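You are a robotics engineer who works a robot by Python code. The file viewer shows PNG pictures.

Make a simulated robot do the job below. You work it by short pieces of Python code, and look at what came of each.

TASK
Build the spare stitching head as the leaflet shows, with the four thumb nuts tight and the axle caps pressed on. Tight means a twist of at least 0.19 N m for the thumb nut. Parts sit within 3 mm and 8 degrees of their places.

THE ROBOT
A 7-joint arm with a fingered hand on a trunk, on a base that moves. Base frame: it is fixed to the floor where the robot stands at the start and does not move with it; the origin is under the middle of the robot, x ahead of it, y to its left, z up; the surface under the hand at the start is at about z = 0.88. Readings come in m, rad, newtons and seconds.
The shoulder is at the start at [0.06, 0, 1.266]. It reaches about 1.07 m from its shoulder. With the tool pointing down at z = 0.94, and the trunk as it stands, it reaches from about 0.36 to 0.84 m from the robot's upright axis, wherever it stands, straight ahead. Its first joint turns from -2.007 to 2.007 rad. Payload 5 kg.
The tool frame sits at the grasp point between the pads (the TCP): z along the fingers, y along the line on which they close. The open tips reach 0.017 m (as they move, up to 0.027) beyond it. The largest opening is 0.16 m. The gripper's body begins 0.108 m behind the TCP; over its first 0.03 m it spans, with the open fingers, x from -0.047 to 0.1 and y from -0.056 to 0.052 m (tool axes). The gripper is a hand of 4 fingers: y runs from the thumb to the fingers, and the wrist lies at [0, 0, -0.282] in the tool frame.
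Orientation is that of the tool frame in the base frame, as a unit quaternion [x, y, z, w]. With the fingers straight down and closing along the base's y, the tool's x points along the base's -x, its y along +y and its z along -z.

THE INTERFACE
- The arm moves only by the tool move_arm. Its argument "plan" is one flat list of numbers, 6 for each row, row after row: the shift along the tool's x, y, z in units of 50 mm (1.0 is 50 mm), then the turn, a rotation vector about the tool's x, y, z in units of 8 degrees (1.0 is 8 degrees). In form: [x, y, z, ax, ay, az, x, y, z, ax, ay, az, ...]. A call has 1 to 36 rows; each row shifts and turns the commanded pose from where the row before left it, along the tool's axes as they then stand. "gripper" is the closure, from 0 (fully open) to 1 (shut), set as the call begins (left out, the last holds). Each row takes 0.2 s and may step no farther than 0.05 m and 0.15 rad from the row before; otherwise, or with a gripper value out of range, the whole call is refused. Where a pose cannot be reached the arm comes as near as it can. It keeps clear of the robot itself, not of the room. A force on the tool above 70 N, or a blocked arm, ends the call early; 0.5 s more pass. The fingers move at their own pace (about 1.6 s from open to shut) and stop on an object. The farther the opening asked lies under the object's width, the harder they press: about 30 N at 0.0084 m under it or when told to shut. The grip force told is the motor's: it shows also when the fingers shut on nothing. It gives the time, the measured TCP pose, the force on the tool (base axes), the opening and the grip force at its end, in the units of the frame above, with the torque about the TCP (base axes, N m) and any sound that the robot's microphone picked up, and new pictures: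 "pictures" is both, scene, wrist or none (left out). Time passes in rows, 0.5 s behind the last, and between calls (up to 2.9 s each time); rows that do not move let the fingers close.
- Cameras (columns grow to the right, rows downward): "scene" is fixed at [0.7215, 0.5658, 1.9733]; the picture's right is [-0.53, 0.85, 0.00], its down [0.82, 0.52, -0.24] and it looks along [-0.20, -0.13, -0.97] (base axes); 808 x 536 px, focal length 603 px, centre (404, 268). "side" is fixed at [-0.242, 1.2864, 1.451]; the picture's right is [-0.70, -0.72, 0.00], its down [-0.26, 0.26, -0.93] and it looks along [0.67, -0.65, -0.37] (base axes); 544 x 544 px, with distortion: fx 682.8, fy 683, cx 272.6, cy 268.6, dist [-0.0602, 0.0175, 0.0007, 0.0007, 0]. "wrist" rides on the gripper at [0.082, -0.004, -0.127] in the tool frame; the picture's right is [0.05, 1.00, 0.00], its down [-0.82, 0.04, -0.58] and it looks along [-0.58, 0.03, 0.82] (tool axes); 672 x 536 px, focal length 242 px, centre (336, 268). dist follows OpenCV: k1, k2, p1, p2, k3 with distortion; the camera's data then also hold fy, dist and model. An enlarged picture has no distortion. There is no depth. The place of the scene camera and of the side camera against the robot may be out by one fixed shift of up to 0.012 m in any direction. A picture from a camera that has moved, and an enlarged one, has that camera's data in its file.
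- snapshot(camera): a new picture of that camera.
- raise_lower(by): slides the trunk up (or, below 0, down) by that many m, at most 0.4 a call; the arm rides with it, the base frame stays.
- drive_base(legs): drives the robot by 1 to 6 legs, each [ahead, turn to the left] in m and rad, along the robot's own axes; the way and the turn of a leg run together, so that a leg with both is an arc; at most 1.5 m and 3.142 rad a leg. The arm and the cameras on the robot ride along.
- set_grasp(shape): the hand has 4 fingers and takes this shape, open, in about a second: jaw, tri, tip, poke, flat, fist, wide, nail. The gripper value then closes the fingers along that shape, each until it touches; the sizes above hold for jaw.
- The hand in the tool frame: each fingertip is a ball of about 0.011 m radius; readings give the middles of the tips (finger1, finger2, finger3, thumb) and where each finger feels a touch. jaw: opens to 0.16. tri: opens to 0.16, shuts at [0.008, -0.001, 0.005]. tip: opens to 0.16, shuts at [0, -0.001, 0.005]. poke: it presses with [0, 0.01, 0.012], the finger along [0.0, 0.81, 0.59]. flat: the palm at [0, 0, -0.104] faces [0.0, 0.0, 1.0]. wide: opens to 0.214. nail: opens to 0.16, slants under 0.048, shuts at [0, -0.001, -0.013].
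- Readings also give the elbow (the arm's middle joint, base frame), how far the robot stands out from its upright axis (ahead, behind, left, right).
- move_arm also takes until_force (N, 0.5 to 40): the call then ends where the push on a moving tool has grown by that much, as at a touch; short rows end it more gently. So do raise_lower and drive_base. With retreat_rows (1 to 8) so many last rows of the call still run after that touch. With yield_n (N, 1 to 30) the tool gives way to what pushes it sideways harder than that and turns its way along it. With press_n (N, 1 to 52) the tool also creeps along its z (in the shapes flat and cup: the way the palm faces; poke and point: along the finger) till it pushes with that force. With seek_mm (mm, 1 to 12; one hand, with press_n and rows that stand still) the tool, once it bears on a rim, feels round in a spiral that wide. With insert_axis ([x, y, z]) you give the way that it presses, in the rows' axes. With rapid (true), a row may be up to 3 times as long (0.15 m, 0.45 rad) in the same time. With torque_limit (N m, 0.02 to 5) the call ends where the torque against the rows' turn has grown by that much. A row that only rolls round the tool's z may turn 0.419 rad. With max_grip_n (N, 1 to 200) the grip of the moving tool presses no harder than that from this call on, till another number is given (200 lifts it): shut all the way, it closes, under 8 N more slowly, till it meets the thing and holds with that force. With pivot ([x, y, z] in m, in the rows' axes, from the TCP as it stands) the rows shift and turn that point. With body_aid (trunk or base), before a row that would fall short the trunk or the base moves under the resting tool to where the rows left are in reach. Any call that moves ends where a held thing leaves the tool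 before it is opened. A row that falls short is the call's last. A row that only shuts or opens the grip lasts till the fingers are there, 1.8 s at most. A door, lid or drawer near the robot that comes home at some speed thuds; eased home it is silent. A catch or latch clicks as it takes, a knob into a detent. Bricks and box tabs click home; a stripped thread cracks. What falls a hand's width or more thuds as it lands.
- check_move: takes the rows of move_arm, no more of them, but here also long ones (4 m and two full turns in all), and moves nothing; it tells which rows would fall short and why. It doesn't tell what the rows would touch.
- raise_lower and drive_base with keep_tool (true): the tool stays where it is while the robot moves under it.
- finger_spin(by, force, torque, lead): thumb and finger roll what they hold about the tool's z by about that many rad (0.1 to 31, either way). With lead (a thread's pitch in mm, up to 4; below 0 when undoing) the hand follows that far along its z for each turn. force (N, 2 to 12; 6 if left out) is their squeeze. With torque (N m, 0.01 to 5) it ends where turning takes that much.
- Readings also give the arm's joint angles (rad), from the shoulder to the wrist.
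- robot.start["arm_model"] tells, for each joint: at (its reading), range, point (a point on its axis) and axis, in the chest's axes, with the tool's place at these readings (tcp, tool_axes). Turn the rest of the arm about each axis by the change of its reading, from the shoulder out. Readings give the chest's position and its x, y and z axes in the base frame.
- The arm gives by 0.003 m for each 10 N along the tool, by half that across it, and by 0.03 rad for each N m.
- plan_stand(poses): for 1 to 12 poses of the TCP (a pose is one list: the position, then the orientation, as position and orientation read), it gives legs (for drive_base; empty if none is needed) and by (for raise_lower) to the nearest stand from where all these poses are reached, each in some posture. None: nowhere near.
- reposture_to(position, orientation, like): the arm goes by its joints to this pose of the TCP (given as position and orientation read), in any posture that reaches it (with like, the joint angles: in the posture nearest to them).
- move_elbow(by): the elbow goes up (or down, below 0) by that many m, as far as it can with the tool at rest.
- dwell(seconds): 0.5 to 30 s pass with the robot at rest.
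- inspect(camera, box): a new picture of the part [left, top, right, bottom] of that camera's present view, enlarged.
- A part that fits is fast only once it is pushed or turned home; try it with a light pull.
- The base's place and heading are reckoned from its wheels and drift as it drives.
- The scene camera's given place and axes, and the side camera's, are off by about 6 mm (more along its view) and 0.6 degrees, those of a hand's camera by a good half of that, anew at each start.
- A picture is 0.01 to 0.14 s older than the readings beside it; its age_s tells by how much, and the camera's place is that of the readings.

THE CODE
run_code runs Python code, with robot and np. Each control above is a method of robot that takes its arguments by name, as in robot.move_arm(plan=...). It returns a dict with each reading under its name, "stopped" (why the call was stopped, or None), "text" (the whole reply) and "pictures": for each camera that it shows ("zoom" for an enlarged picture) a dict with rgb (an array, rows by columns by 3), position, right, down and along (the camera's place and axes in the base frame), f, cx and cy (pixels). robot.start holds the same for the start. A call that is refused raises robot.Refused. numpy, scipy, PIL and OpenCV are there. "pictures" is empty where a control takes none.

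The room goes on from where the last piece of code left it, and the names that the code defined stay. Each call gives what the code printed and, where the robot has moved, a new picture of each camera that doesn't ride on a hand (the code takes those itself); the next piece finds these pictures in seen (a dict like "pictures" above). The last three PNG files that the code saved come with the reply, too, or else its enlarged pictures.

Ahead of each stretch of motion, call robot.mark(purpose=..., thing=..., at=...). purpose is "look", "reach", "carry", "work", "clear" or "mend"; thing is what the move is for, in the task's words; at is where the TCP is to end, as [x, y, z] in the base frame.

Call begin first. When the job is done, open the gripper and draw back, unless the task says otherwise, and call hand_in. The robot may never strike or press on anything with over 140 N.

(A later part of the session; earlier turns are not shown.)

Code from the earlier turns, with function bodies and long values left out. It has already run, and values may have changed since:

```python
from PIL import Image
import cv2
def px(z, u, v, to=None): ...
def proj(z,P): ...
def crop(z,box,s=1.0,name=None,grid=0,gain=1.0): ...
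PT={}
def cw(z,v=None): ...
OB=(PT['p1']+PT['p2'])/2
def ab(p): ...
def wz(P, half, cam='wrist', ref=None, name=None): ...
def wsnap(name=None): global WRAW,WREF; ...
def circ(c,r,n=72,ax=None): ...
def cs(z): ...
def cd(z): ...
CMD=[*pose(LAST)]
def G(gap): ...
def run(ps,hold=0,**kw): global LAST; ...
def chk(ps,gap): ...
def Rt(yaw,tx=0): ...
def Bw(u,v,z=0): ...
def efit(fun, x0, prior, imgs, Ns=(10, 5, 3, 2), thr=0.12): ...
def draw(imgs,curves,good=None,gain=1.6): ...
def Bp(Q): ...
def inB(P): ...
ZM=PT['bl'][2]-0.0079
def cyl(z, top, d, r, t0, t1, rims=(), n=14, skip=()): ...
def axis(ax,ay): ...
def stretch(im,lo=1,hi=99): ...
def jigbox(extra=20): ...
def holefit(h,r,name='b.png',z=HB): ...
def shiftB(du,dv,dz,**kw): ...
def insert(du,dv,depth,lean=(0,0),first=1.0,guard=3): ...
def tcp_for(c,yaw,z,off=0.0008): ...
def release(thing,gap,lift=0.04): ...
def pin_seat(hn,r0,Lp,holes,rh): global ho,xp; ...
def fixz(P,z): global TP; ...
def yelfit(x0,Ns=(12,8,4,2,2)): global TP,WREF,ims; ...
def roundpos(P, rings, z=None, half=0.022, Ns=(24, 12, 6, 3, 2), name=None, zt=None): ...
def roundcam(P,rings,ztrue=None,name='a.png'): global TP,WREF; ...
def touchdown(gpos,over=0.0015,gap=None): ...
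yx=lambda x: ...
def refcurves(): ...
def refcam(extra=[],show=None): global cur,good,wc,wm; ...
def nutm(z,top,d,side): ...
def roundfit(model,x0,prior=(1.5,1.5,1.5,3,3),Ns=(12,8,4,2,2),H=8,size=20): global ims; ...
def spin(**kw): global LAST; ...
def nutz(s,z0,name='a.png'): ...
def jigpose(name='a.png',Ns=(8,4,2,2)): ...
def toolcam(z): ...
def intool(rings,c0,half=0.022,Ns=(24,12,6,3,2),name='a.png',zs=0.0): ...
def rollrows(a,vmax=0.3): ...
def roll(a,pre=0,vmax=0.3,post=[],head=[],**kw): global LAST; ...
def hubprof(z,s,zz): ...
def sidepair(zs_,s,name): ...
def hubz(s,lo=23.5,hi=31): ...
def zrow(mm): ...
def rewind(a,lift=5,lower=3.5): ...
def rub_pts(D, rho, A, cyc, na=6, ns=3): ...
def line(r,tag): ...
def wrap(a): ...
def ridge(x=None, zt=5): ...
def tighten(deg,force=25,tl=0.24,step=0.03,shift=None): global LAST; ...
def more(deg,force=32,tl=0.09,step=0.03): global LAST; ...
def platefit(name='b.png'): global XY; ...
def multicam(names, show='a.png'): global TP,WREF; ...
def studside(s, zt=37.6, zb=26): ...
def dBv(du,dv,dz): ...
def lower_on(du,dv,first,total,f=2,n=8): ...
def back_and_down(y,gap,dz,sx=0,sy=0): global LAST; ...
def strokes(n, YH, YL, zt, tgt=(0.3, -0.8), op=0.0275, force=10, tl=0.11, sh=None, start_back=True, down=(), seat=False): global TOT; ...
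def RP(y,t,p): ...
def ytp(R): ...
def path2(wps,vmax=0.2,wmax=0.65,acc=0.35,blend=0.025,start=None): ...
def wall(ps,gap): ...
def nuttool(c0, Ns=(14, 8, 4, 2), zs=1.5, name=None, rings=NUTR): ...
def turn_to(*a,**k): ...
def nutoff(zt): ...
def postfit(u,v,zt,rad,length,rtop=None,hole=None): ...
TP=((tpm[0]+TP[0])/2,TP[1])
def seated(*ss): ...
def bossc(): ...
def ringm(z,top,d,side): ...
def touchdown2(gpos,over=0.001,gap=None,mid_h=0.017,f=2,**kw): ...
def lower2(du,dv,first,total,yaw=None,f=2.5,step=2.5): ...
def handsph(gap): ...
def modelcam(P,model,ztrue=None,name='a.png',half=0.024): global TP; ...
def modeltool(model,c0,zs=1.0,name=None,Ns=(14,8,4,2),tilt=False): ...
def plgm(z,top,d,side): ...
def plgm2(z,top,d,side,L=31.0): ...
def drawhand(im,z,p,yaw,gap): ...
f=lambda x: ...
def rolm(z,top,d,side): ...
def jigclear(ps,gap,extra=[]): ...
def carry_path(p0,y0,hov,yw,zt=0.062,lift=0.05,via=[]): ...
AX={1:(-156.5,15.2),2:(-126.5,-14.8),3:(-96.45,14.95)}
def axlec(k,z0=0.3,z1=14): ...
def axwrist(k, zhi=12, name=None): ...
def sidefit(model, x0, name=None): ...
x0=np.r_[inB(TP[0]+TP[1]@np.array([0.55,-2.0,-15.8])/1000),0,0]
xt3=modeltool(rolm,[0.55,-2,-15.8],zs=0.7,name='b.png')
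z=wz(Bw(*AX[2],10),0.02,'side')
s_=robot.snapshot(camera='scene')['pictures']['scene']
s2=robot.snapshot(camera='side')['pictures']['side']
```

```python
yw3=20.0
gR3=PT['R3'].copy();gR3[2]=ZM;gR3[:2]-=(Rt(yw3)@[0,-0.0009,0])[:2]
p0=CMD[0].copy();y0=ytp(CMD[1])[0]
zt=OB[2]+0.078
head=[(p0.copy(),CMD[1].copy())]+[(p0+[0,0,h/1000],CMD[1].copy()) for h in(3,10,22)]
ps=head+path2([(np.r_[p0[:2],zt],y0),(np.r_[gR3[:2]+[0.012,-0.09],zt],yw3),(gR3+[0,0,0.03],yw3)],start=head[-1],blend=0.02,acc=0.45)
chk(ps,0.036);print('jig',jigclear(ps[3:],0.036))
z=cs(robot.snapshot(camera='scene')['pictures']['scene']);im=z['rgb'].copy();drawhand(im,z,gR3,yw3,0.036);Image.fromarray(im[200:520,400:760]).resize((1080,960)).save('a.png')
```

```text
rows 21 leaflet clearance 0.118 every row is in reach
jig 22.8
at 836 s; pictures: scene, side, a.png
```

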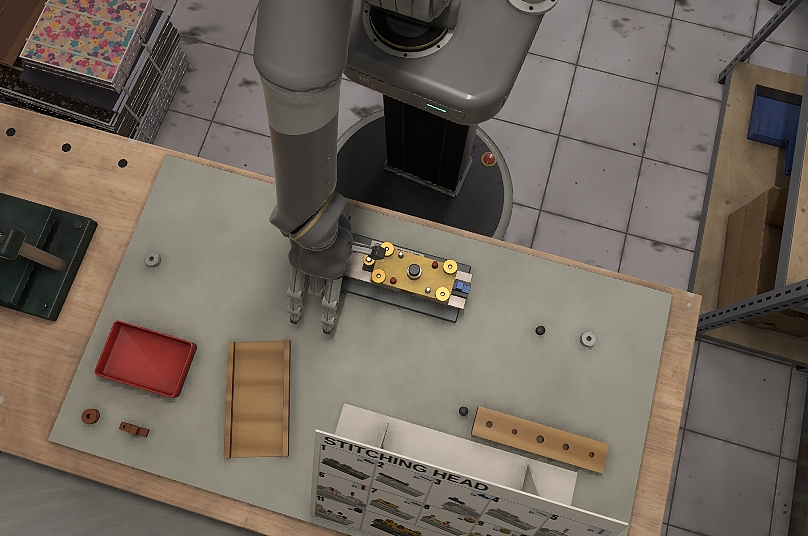

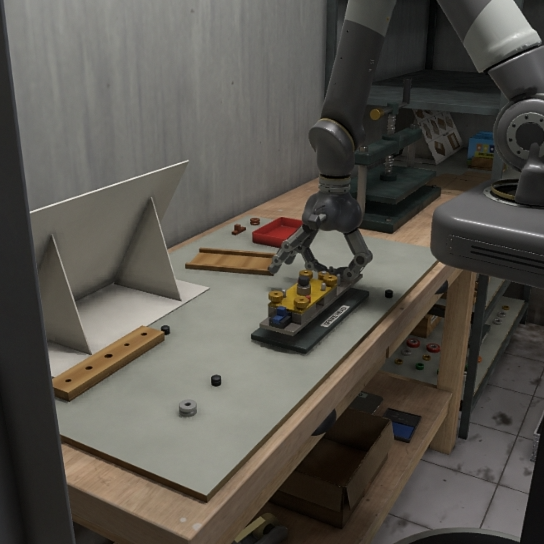

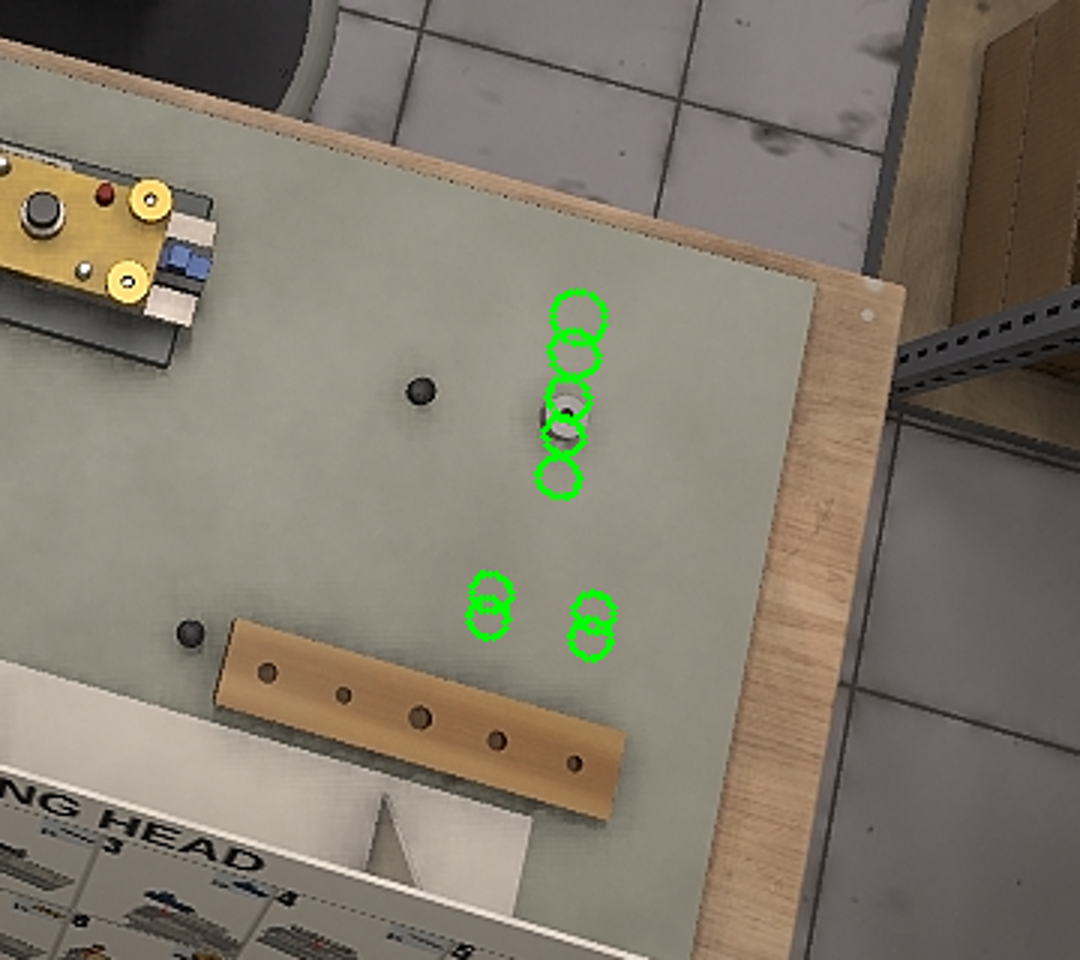

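```python
robot.mark(purpose='clear',thing='grey roller on the middle axle',at=[float(x) for x in p0+[0,0,0.022]])
r=run(head,gripper=G(0.036),max_grip_n=10)
if not r['stopped']:
    robot.mark(purpose='reach',thing='second grey roller',at=[float(x) for x in gR3])
    r=run(ps[len(head):])
    modelcam(PT['R3'],rolm)
```

```text
t 838.0 pos [0.5642 0.3168 0.9544] yaw 15.21 tilt [6. 8.] F [0.0, 0.5, -0.3] T [-0.02, 0.02, -0.01] gap 0.0356 grip 0.0 | read-cmd mm [-0.2 -0.4 -0.3] 
  tips [-0.0003, 0.0275, -0.0113] [0.0001, -0.0309, -0.0143] q [-0.077, 0.454, -0.061, 2.377, 0.017, 0.353, -0.293] chest z 1.2679 ["joints allow a turn about the tool's z of: [4.712, -3.665]"]
t 842.0 pos [0.444  0.7789 0.9239] yaw 19.38 tilt [10.  3.] F [-0.9, 0.4, -0.1] T [-0.01, 0.0, -0.01] gap 0.0356 grip 0.0 | read-cmd mm [4.4 1.6 3. ] 
  tips [-0.0003, 0.0275, -0.0113] [0.0001, -0.0309, -0.0143] q [-0.997, 0.826, 0.007, 1.695, -0.204, 0.714, 0.634] chest z 1.268 ["joints allow a turn about the tool's z of: [3.491, -4.189]"]
inl 0.60 tcp [0.4469 0.7789 0.9231] true-read [ 2.9  0.  -0.8] true-cmd [7.3 1.6 2.2] part in tool [ 0.89 -8.43 18.26]
at 842 s; pictures: scene, side, a.png
```

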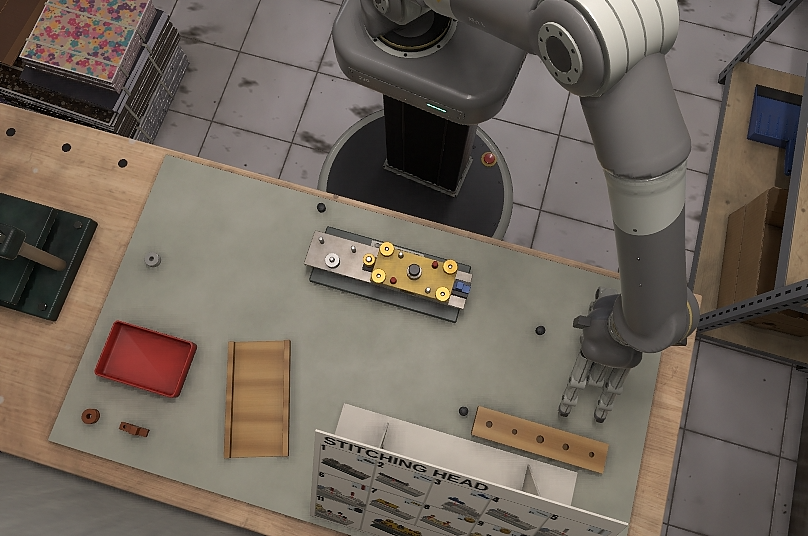

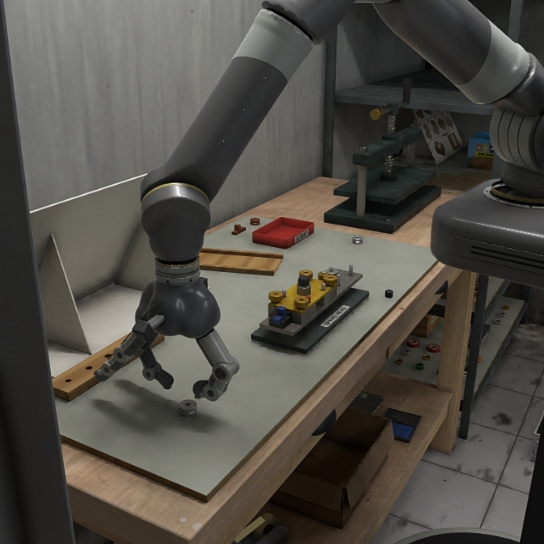

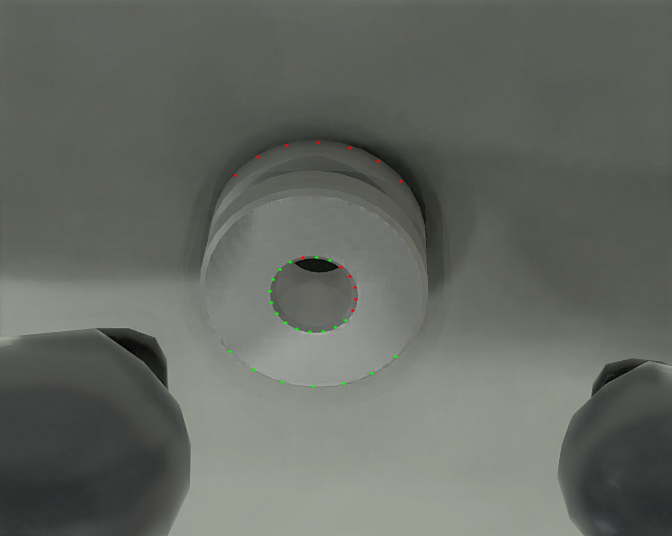

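```python
r=touchdown2(gR3,over=0.003,f=2.5,mid_h=0.019)
xt=modeltool(rolm,[0,-0.9,-15.1],zs=0.7,name='a.png')
```

```text
t 844.6 pos [0.4387 0.7782 0.8905] yaw 19.47 tilt [10.  3.] F [-0.9, -0.1, 0.5] T [-0.01, 0.02, 0.0] gap 0.0361 grip 0.0 | read-cmd mm [-0.9  0.9  2.6] 
  tips [-0.0003, 0.0275, -0.0113] [0.0001, -0.0309, -0.0143] q [-1.005, 0.885, 0.007, 1.691, -0.188, 0.651, 0.661] chest z 1.2679 ['touch: [-, -, -, [-0.0009, -0.0306, -0.0017]]', "joints allow a turn about the tool's z of: [3.491, -4.189]", "stopped in row 11: the force on the tool changed by as much as was asked; the commanded pose now lies on the row's line, as far along as the tool got"]
STOPPED: stopped in row 11: the force on the tool changed by as much as was asked; the commanded pose now lies on the row's line, as far along as the tool got
in tool [  0.38  -1.82 -15.26] tilt [0. 0.] inl 0.96
at 845 s; pictures: scene, side, a.png
```

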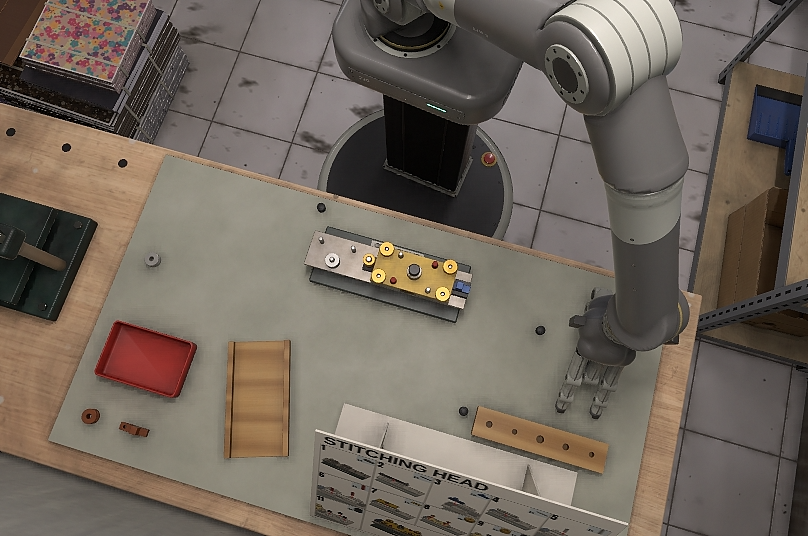

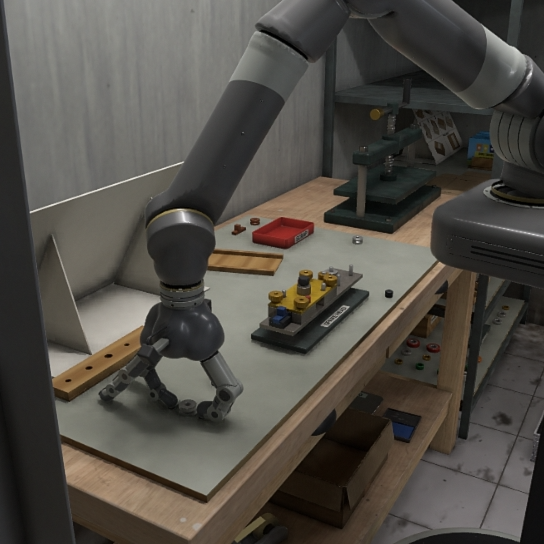

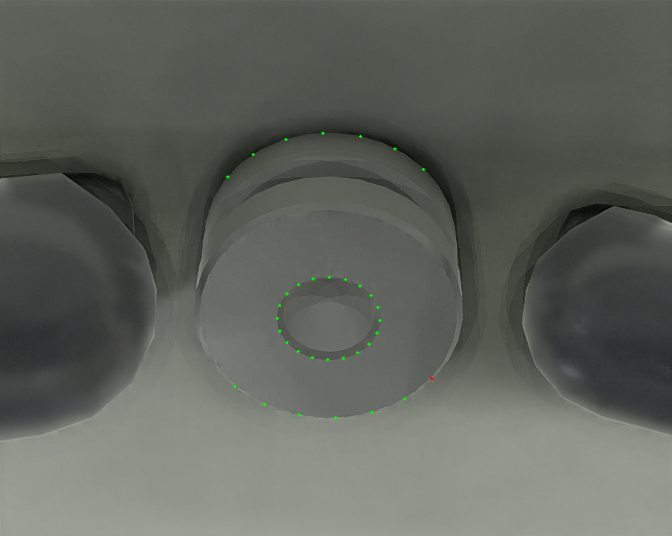

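```python
r=run([],hold=1,gripper=G(0.016),max_grip_n=8)
if r['gripper_force']<4: r=run([],hold=1,gripper=G(0.016),max_grip_n=8)
xt=modeltool(rolm,[0,-0.9,-15.1],zs=0.7,name='a.png')
```

```text
t 845.9 pos [0.4402 0.7777 0.8928] yaw 19.22 tilt [25. 11.] F [1.9, 0.1, 5.4] T [0.22, -0.64, -0.03] gap 0.0217 grip 8.5 | read-cmd mm [ 1.5 -0.5  2.3] 
  tips [-0.0005, 0.0197, -0.0129] [0.0, -0.0233, -0.0161] q [-1.019, 0.876, -0.003, 1.702, -0.19, 0.63, 0.679] chest z 1.268 ['mean force: [1.04, 0.21, 2.05]', 'touch: [[0.0296, 0.1121, 0.0036], [-0.0003, 0.0112, -0.0126], [-0.0301, 0.1108, 0.0046], [0.0, -0.0128, -0.0145]]', "joints allow a turn about the tool's z of: [3.491, -4.189]"]
in tool [  0.5   -1.14 -13.93] tilt [-0.  0.] inl 0.91
at 846 s; pictures: scene, side, a.png
```

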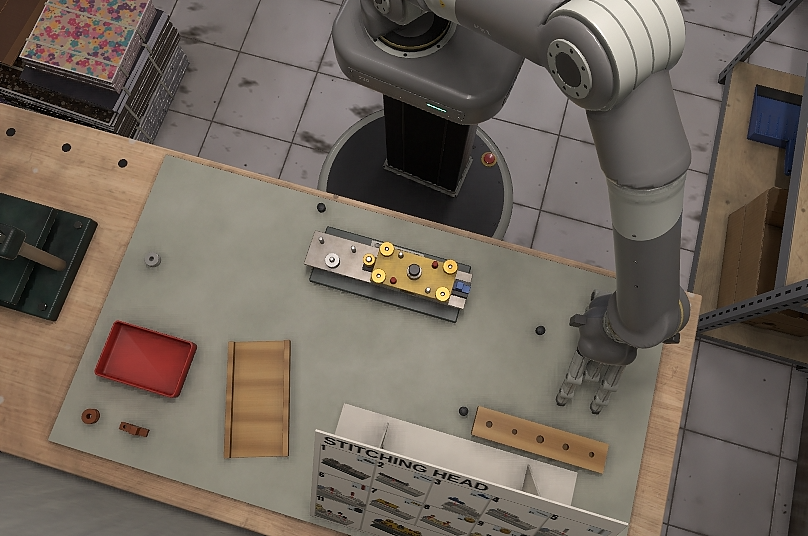

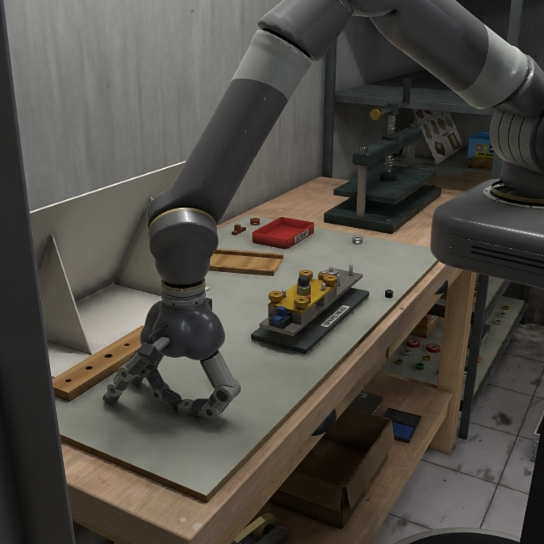

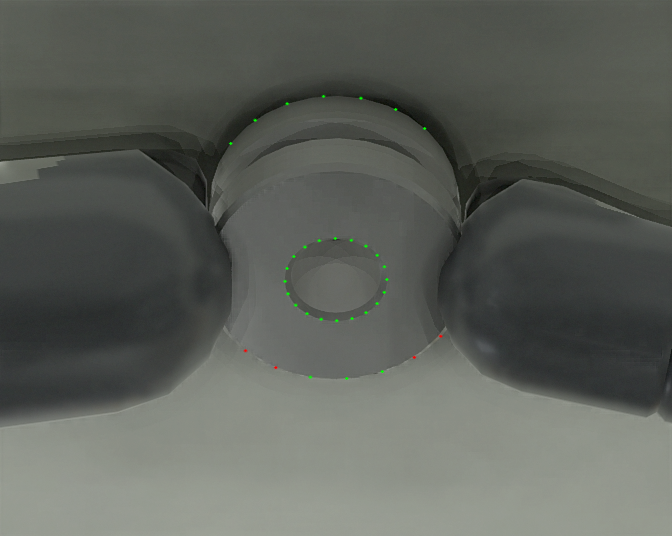

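```python
p0=CMD[0].copy();y0=ytp(CMD[1])[0];yw=20.5
tgt=Bw(*AX[3],0)-Rt(yw)@np.r_[xt[:2],0]/1000
hov=tgt+[0.004,0.002,0.036]
ps=carry_path(p0,y0,hov,yw,zt=0.078,lift=0.06,via=[(np.r_[p0[:2]+[0.015,-0.09],OB[2]+0.078],yw)])
chk(ps,0.022);print('jig',jigclear(ps,0.022))
robot.mark(purpose='carry',thing='second grey roller',at=[float(x) for x in tgt])
r=run(ps)
refcam(extra=seated('nr','fr'))
xt=modeltool(rolm,[0.5,-1.1,-14],zs=1.0,name='b.png',tilt=True)
x0=inB(TP[0]+TP[1]@xt/1000);print('roller top in B',x0.round(2),'vs axle',AX[3])
axwrist(3,name='c.png')
```

```text
rows 21 leaflet clearance 0.113 every row is in reach
jig 12.2
t 850.6 pos [0.5232 0.335  0.9674] yaw 19.70 tilt [6. 8.] F [-0.6, 0.2, -0.7] T [-0.02, -0.01, -0.02] gap 0.0197 grip 8.0 | read-cmd mm [-7.4 -4.3 -1.2] 
  tips [-0.0005, 0.0197, -0.0129] [-0.0006, -0.0232, -0.0134] q [-0.129, 0.374, -0.033, 2.48, -0.021, 0.33, -0.251] chest z 1.268 ['touch: [-, [0.0009, 0.0123, -0.0124], -, [0.0007, -0.0123, -0.0136]]', "joints allow a turn about the tool's z of: [4.712, -3.665]"]
cam [ 0.94 -2.27  0.88  0.58  2.26 -1.11] sd [0.2  0.13 0.08 0.74 1.3  0.9 ] inl 306/794
true tcp B [-97.36  17.1   32.53] yaw 19.74 tx -0.25 pitch 0.15 true-read [ 0.3  0.9 -2.3] true-cmd [-7.1 -3.4 -3.5]
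in tool [  0.55  -0.76 -13.45] tilt [-0.  -0.6] inl 0.91
roller top in B [-96.91  17.96  45.98] vs axle (-96.45, 14.95)
axle seen by wrist [-0.18 -0.15] inl 0.87
at 851 s; pictures: scene, side, b.png, c.png
```

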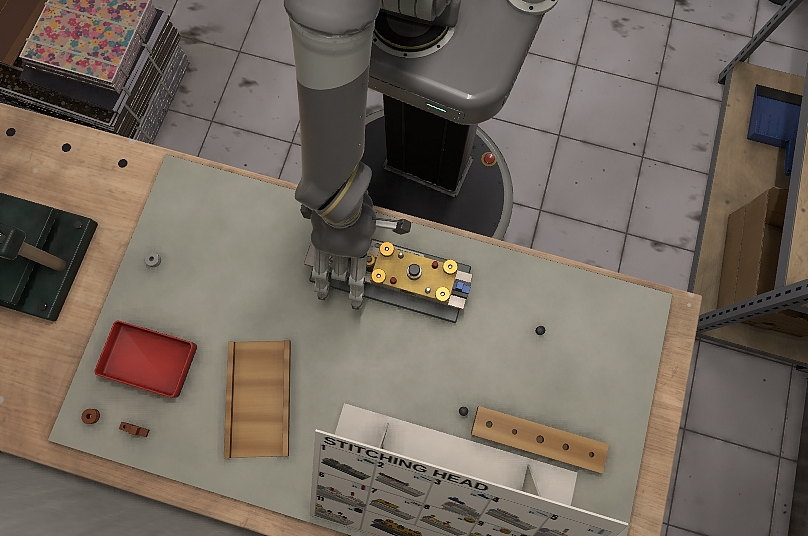

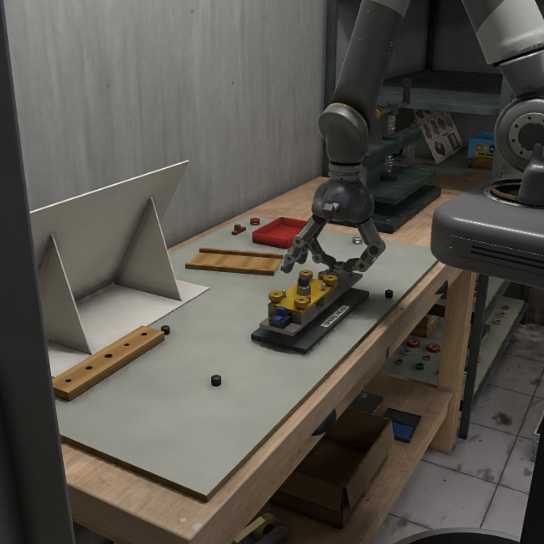

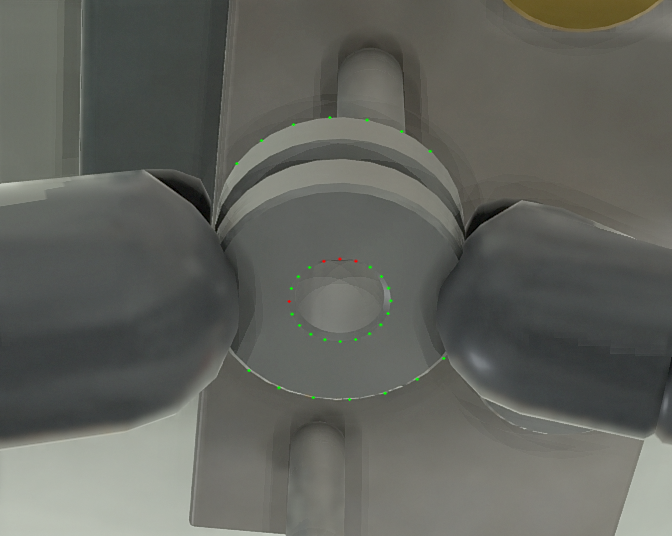

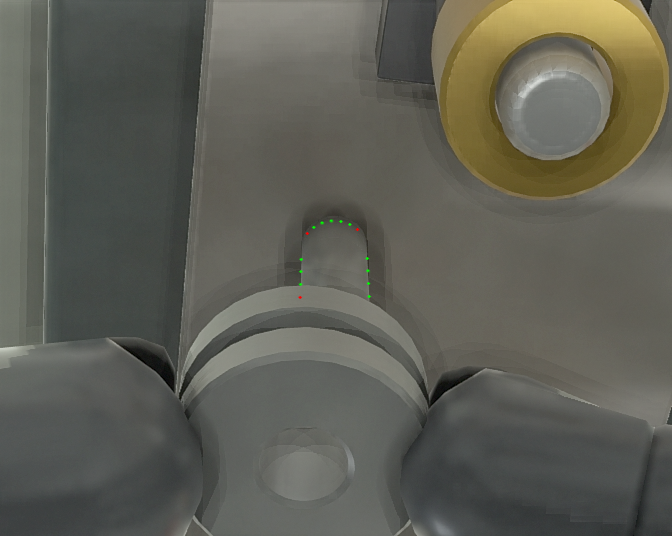

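```python
sidefit(rolm,x0,name='b.png')
xr=roundfit(rolm,np.r_[x0,0,0])
```

```text
side only: right 0.56 up 0.80 inl 0.80 right dir in B [-0.5   0.87  0.  ]
ROUND top [-96.49  18.06  46.87   0.96  -0.39] [0.15 0.1  0.16 0.57 0.8 ] inl 0.58
at 851 s; pictures: b.png, a.png
```

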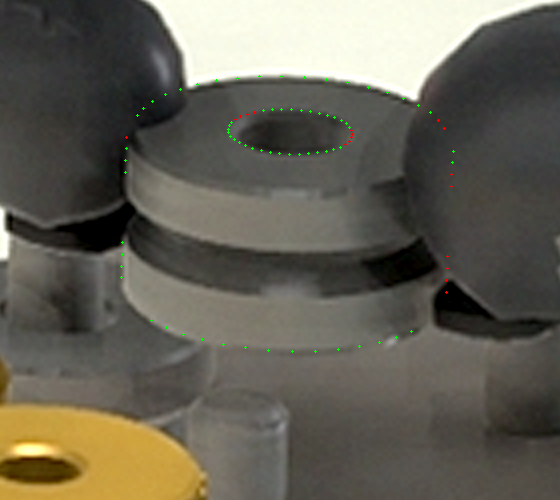

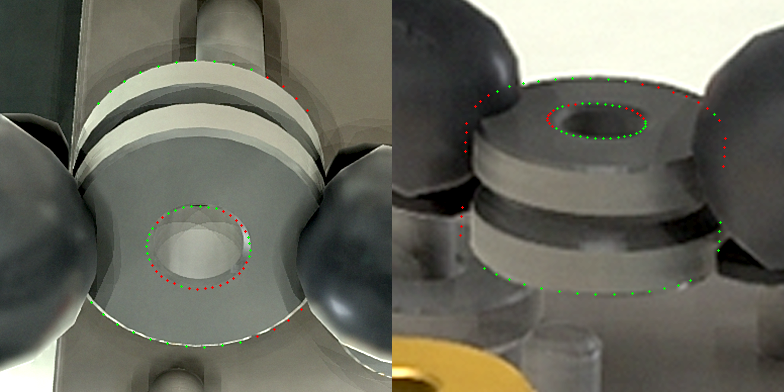

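```python
r=lower2(0.3,-3.3,6,35,f=2.5,step=3.5)
refcam(extra=seated('nr','fr'))
xt=modeltool(rolm,[0.5,-0.8,-13.5],zs=1.0,name='b.png',tilt=True)
x0=inB(TP[0]+TP[1]@xt/1000);print('roller top in B',x0.round(2),'vs axle',AX[3])
```

```text
t 853.5 pos [0.5271 0.3369 0.9383] yaw 19.70 tilt [5. 7.] F [-1.0, -0.1, -0.3] T [-0.03, -0.02, -0.02] gap 0.0179 grip 7.9 | read-cmd mm [-6.6 -3.5  4.7] 
  tips [-0.0002, 0.0179, -0.0126] [0.0, -0.0222, -0.0135] q [-0.12, 0.469, -0.021, 2.461, 0.007, 0.239, -0.234] chest z 1.268 ['touch: [-, [0.0004, 0.0109, -0.0076], -, [0.0005, -0.0126, -0.01]]', "joints allow a turn about the tool's z of: [4.538, -3.84]", "stopped in row 12: the force on the tool changed by as much as was asked; the commanded pose now lies on the row's line, as far along as the tool got"]
STOPPED: stopped in row 12: the force on the tool changed by as much as was asked; the commanded pose now lies on the row's line, as far along as the tool got
went down 29.1
cam [ 0.35 -1.95  2.12  1.89  1.52 -7.2 ] sd [0.13 0.1  0.07 0.78 1.08 0.76] inl 273/794
true tcp B [-96.79  13.63   3.33] yaw 19.48 tx -0.51 pitch 0.07 true-read [-0.4  0.5 -2.4] true-cmd [-0.4  0.5 -2.4]
in tool [  0.62  -1.2  -13.52] tilt [ 3.  -0.6] inl 0.81
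roller top in B [-96.3   14.99  16.84] vs axle (-96.45, 14.95)
at 854 s; pictures: scene, side, b.png
```

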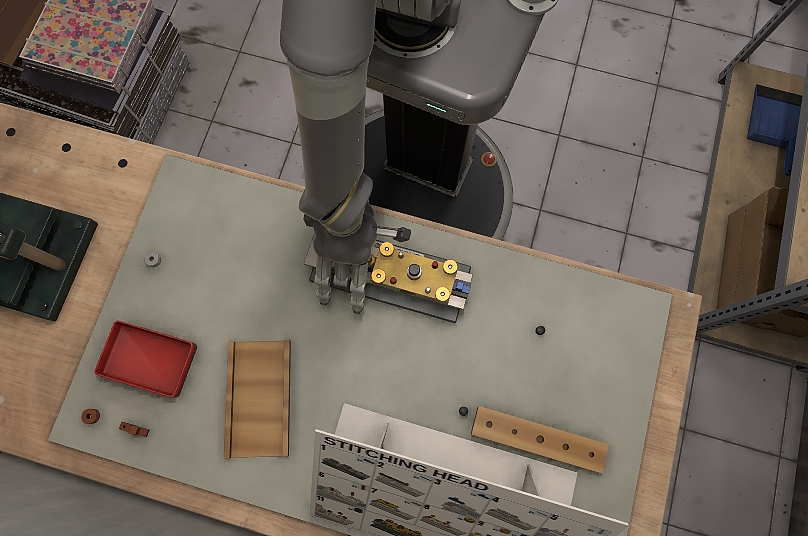

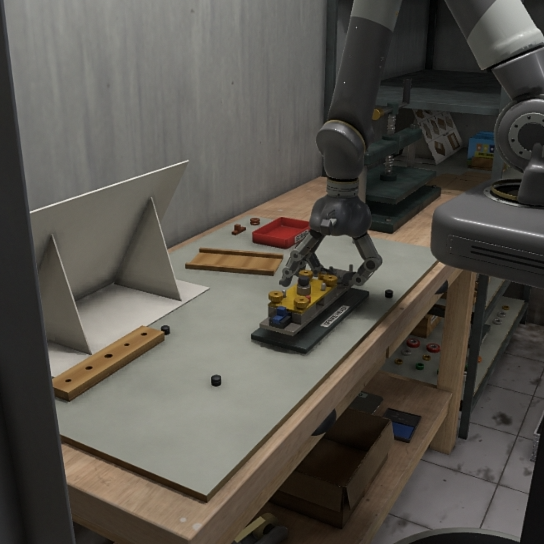

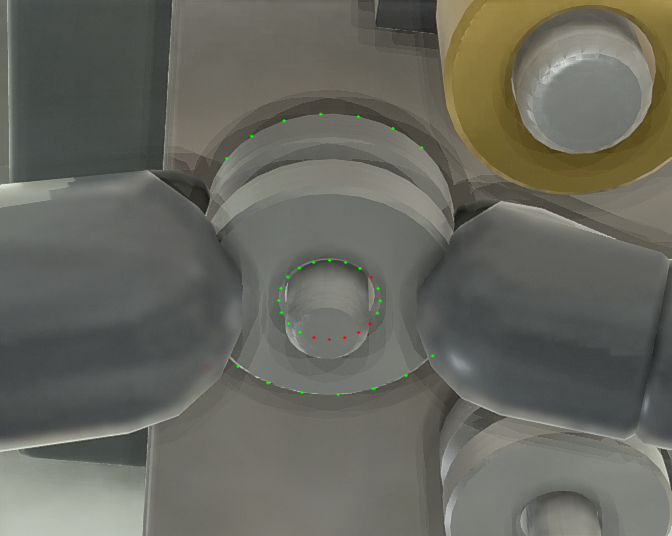

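```python
sidefit(rolm,x0-[0,0,2],name='b.png')
z=wz(Bw(*AX[3],10),0.03,'side');Image.fromarray(stretch(z['rgb'])).save('c.png')
```

```text
side only: right 2.70 up -0.37 inl 0.53 right dir in B [-0.5   0.87  0.  ]
at 854 s; pictures: b.png, c.png
```

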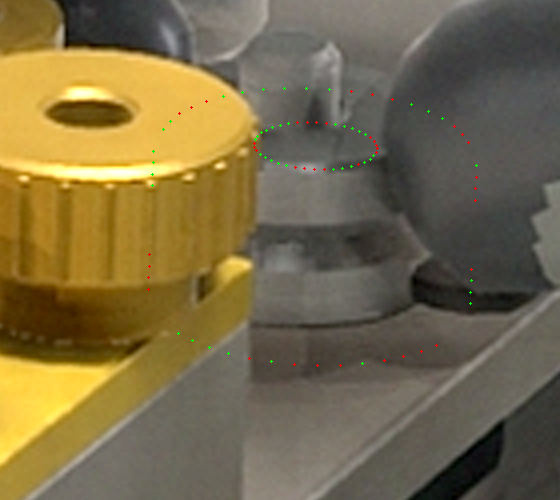

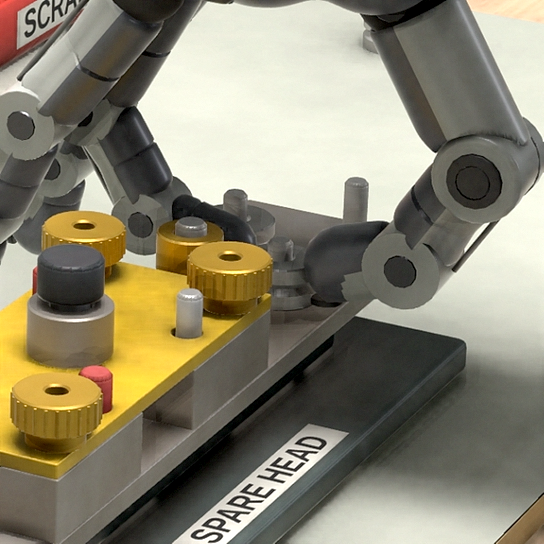

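```python
robot.mark(purpose='clear',thing='second grey roller',at=[float(x) for x in CMD[0]+[0,0,0.022]])
r=run([],hold=1,gripper=G(0.036),max_grip_n=10)
refcam(extra=seated('nr','fr'))
xt=modeltool(rolm,[0.5,-1.2,-11],zs=2.0,name='b.png',tilt=True)
x0=inB(TP[0]+TP[1]@xt/1000);print('roller top in B',x0.round(2),'vs axle',AX[3])
z=cs(robot.snapshot(camera='scene')['pictures']['scene']);o=[]
for yw in(5,45,70):
    im=z['rgb'].copy();drawhand(im,z,np.r_[PT['R1'][:2],ZM],yw,36);o.append(im[170:400,50:300])
Image.fromarray(np.hstack(o)).resize((1500,460)).save('a.png')
```

```text
t 855.2 pos [0.5275 0.3368 0.9384] yaw 19.70 tilt [5. 7.] F [-0.5, -0.2, -0.5] T [0.01, -0.02, 0.0] gap 0.0356 grip 0.1 | read-cmd mm [ 0.4 -0.1  0.1] 
  tips [0.0001, 0.0276, -0.012] [0.0007, -0.0317, -0.0136] q [-0.119, 0.469, -0.021, 2.461, 0.007, 0.239, -0.234] chest z 1.268 ['mean force: [-0.13, 0.3, 0.0]', "joints allow a turn about the tool's z of: [4.538, -3.84]"]
cam [ 0.26 -2.16  2.31  2.96 -0.35 -7.67] sd [0.14 0.09 0.07 0.81 1.25 0.72] inl 280/794
true tcp B [-97.   13.1   3.2] yaw 19.52 tx -0.61 pitch 0.04 true-read [-0.2  0.5 -2.6] true-cmd [ 0.2  0.4 -2.5]
in tool [  1.21  -1.55 -10.31] tilt [-0.4  0.2] inl 0.85
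roller top in B [-95.93  14.84  13.5 ] vs axle (-96.45, 14.95)
at 855 s; pictures: scene, side, b.png, a.png
```

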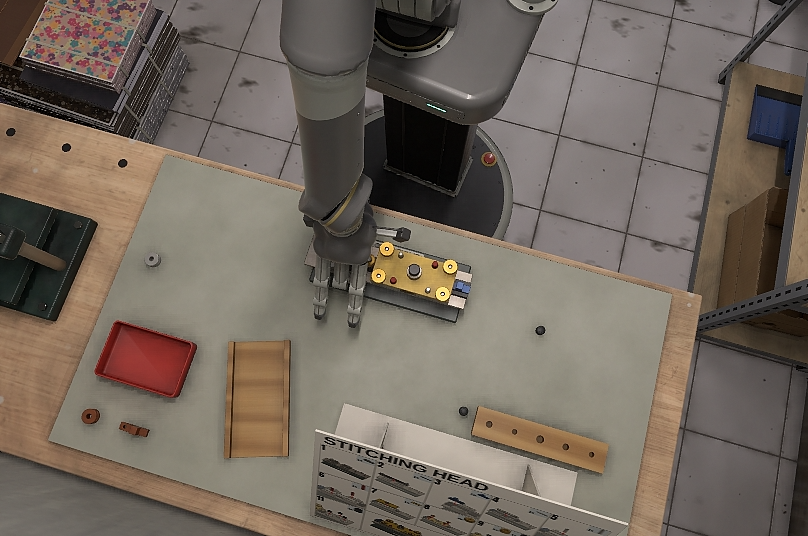

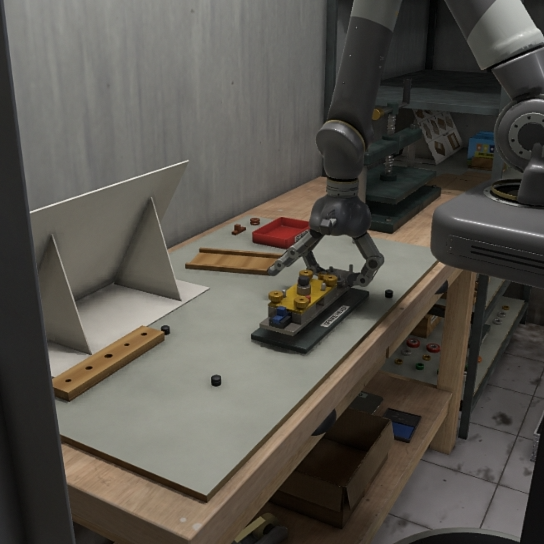

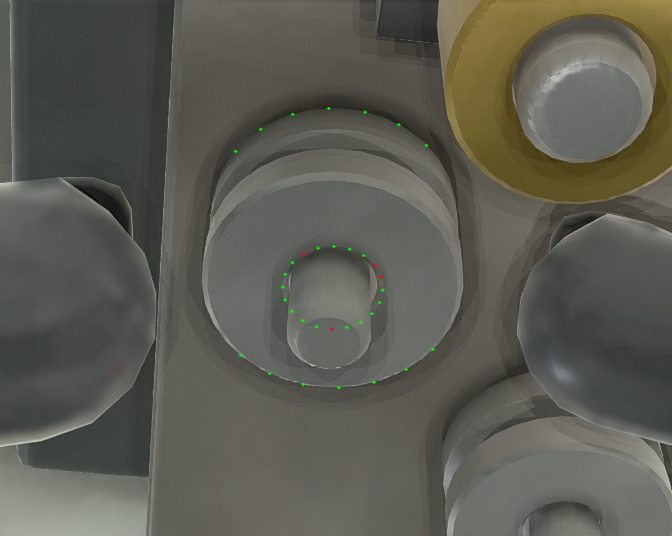

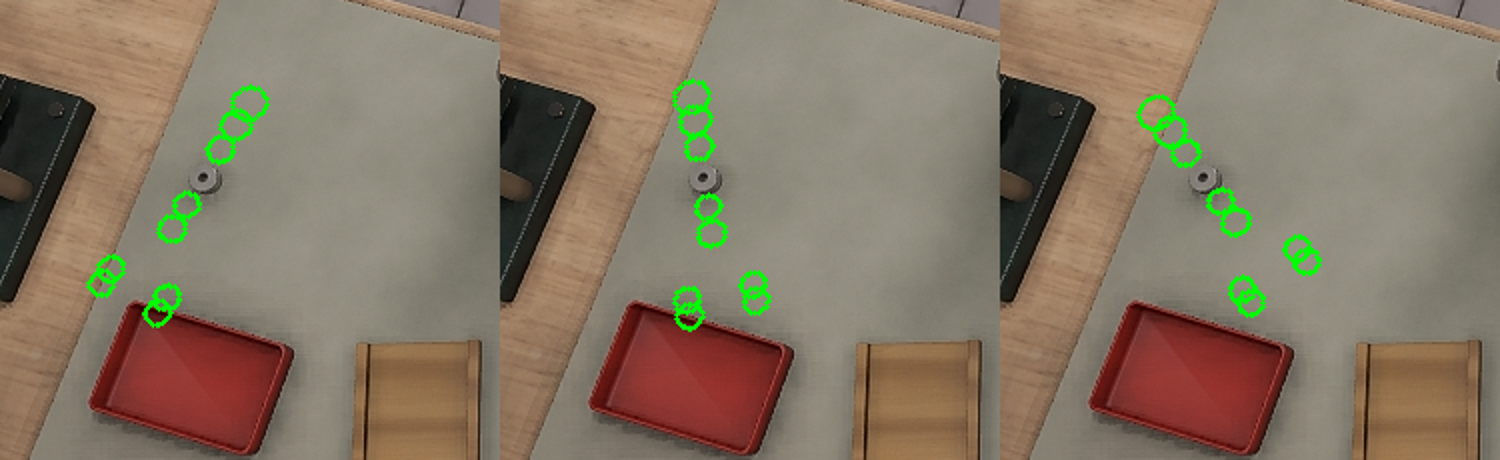

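```python
sd_=cd(robot.snapshot(camera='side')['pictures']['side'])
z=robot.inspect(camera='side',box=[320,70,450,250])['pictures']['zoom'];Image.fromarray(z['rgb']).save('b.png')
def ray(z,u,v):
    d=np.array(z['along'])+np.array(z['right'])*(u-z['cx'])/z['f']+np.array(z['down'])*(v-z['cy'])/z['f'];return np.array(z['position']),d
for nm,(u,v) in dict(knob=(375,114),posttop=(361,150),postfoot=(361,212)).items():
    o,d=ray(sd_,u,v);print(nm,[np.r_[ab(o+d*t),(o+d*t)[2]].round(3).tolist() for t in(1.6,1.7,1.8,1.9,2.0)])
ywp=73.0
gR1=PT['R1'].copy();gR1[2]=ZM;gR1[:2]-=(Rt(ywp)@[0,-0.0009,0])[:2]
p0=CMD[0].copy();y0=ytp(CMD[1])[0];zt=OB[2]+0.055
head=[(p0+[0,0,h/1000],CMD[1].copy()) for h in(3,10,22)]
ps=head+path2([(np.r_[p0[:2],zt],y0),(np.r_[p0[:2]+[0.03,-0.09],zt],y0+5),(np.r_[gR1[:2]+[-0.03,0.05],zt-0.01],ywp),(gR1+[0,0,0.03],ywp)],start=head[-1],blend=0.02,acc=0.45)
chk(ps,0.036);print('jig',jigclear(ps[3:],0.036,extra=[((-161,11,0),(-152,19,24))]))
print(ab(gR1))
```

```text
knob [[0.699, -0.219, 1.197, 1.197], [0.736, -0.315, 1.181, 1.181], [0.774, -0.41, 1.165, 1.165], [0.811, -0.506, 1.149, 1.149], [0.848, -0.601, 1.133, 1.133]]
posttop [[0.712, -0.176, 1.119, 1.119], [0.75, -0.269, 1.098, 1.098], [0.788, -0.362, 1.077, 1.077], [0.826, -0.454, 1.056, 1.056], [0.864, -0.547, 1.035, 1.035]]
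postfoot [[0.684, -0.13, 0.984, 0.984], [0.721, -0.219, 0.954, 0.954], [0.757, -0.309, 0.925, 0.925], [0.793, -0.399, 0.896, 0.896], [0.83, -0.489, 0.866, 0.866]]
rows 19 leaflet clearance 0.181 every row is in reach
jig 13.4
[ 0.7068 -0.1705  0.8909]
at 855 s; pictures: scene, side, b.png
```

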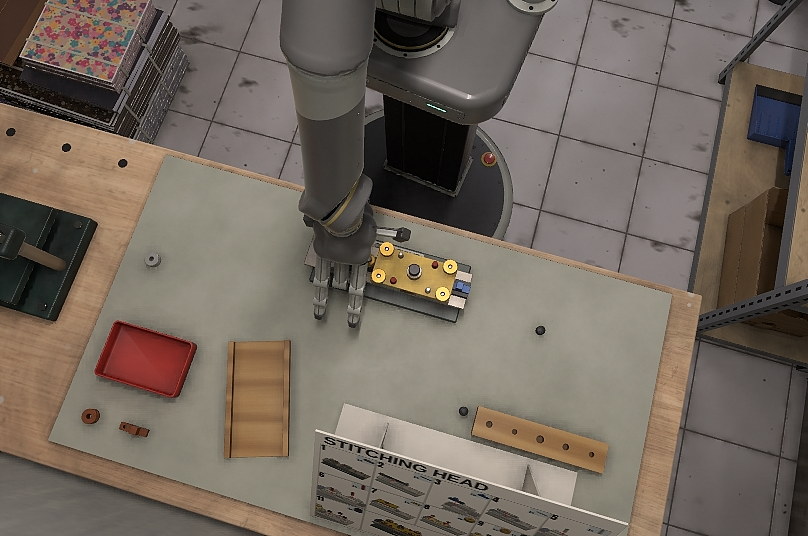

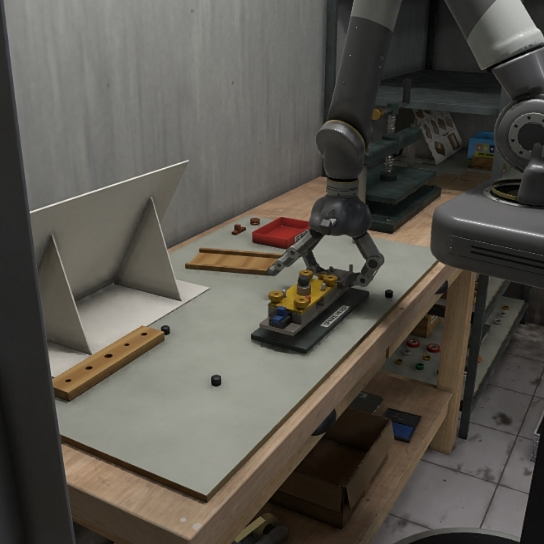

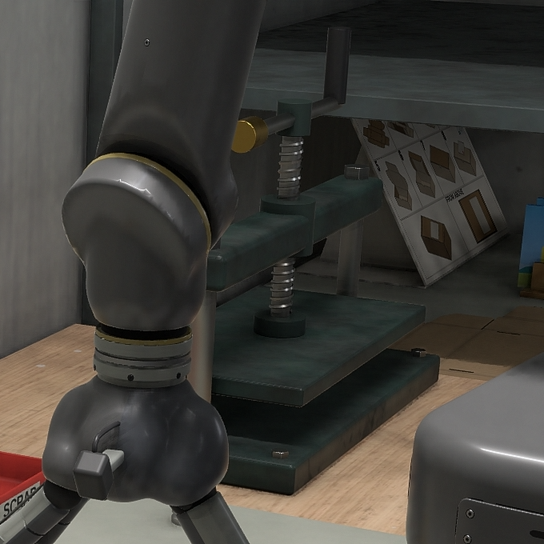

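```python
r=run(head)
if not r['stopped']:
    robot.mark(purpose='reach',thing='third grey roller',at=[float(x) for x in gR1])
    r=run(ps[len(head):])
    modelcam(PT['R1'],rolm)
```

```text
t 856.3 pos [0.5271 0.3383 0.9593] yaw 19.79 tilt [6. 8.] F [-0.8, -0.1, 0.1] T [0.01, 0.03, -0.01] gap 0.0356 grip 0.0 | read-cmd mm [ 0.   1.4 -1. ] 
  tips [0.0001, 0.0276, -0.012] [0.0007, -0.0317, -0.0136] q [-0.129, 0.4, -0.03, 2.468, -0.016, 0.311, -0.246] chest z 1.2679 ["joints allow a turn about the tool's z of: [4.712, -3.665]"]
t 860.0 pos [0.7228 0.0183 0.9207] yaw 72.28 tilt [7. 3.] F [0.3, 0.6, -1.1] T [-0.02, -0.01, 0.03] gap 0.0356 grip 0.1 | read-cmd mm [-4.  -2.2 -0.2] 
  tips [0.0001, 0.0276, -0.012] [0.0007, -0.0317, -0.0136] q [0.693, 0.834, 0.159, 1.702, -0.379, 0.714, -1.737] chest z 1.268 ["joints allow a turn about the tool's z of: [6.109, -1.571]"]
inl 0.74 tcp [0.7206 0.0171 0.9199] true-read [-2.2 -1.2 -0.8] true-cmd [-6.2 -3.3 -1. ] part in tool [-4.82  4.12 15.17]
at 860 s; pictures: scene, side, a.png
```

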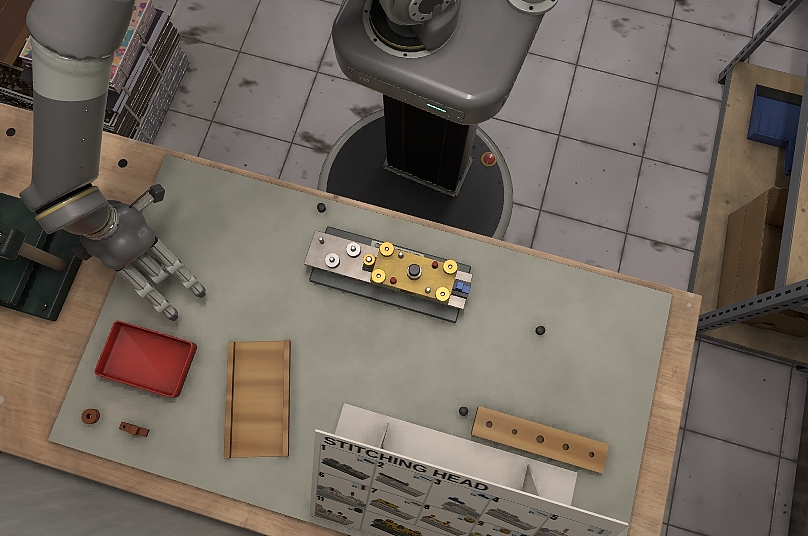

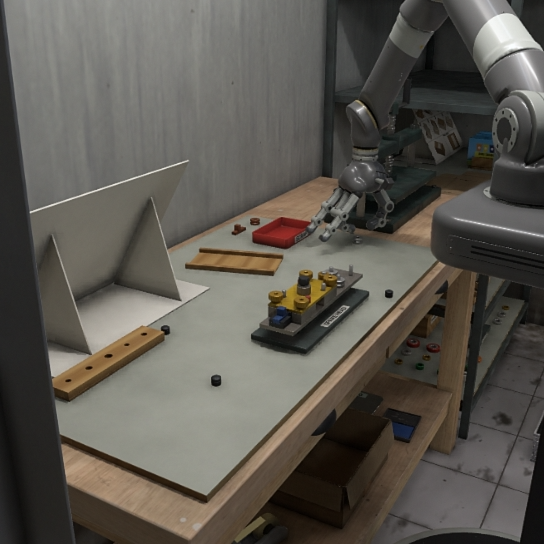

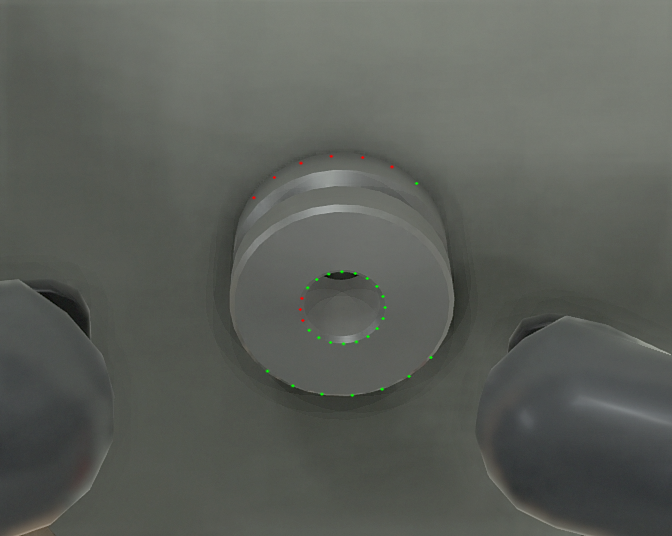

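```python
c=modeltool(rolm,[-4.82,4.12,15.17],zs=2.0,name='b.png')
# take the mean of the two estimates
c0=TP[1].T@(PT['R1']-TP[0])*1000;cm=0.5*(c+c0)
TP=(PT['R1']-TP[1]@cm/1000,TP[1]);print(cm)
r=touchdown2(gR1,over=0.004,f=2.5,mid_h=0.019)
xt=modeltool(rolm,[0,-0.9,-15.1],zs=0.7,name='a.png')
```

```text
in tool [-4.54  4.04 14.81] tilt [ 0. -0.] inl 0.85
[-4.6803  4.0767 14.9914]
t 863.2 pos [0.7289 0.0215 0.89  ] yaw 72.28 tilt [9. 3.] F [-0.7, -0.8, 2.2] T [-0.03, -0.01, 0.01] gap 0.0359 grip 0.1 | read-cmd mm [2.1 1.  3.1] 
  tips [0.0001, 0.0276, -0.012] [0.0007, -0.0317, -0.0136] q [0.675, 0.901, 0.148, 1.669, -0.379, 0.674, -1.707] chest z 1.268 ['touch: [-, [0.0057, 0.0217, -0.0014], -, [-0.0006, -0.0301, -0.0018]]', "joints allow a turn about the tool's z of: [5.934, -1.571]", "stopped in row 13: the force on the tool changed by as much as was asked; the commanded pose now lies on the row's line, as far along as the tool got"]
STOPPED: stopped in row 13: the force on the tool changed by as much as was asked; the commanded pose now lies on the row's line, as far along as the tool got
in tool [  1.28  -0.92 -15.46] tilt [ 0. -0.] inl 0.93
at 863 s; pictures: scene, side, b.png, a.png
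```

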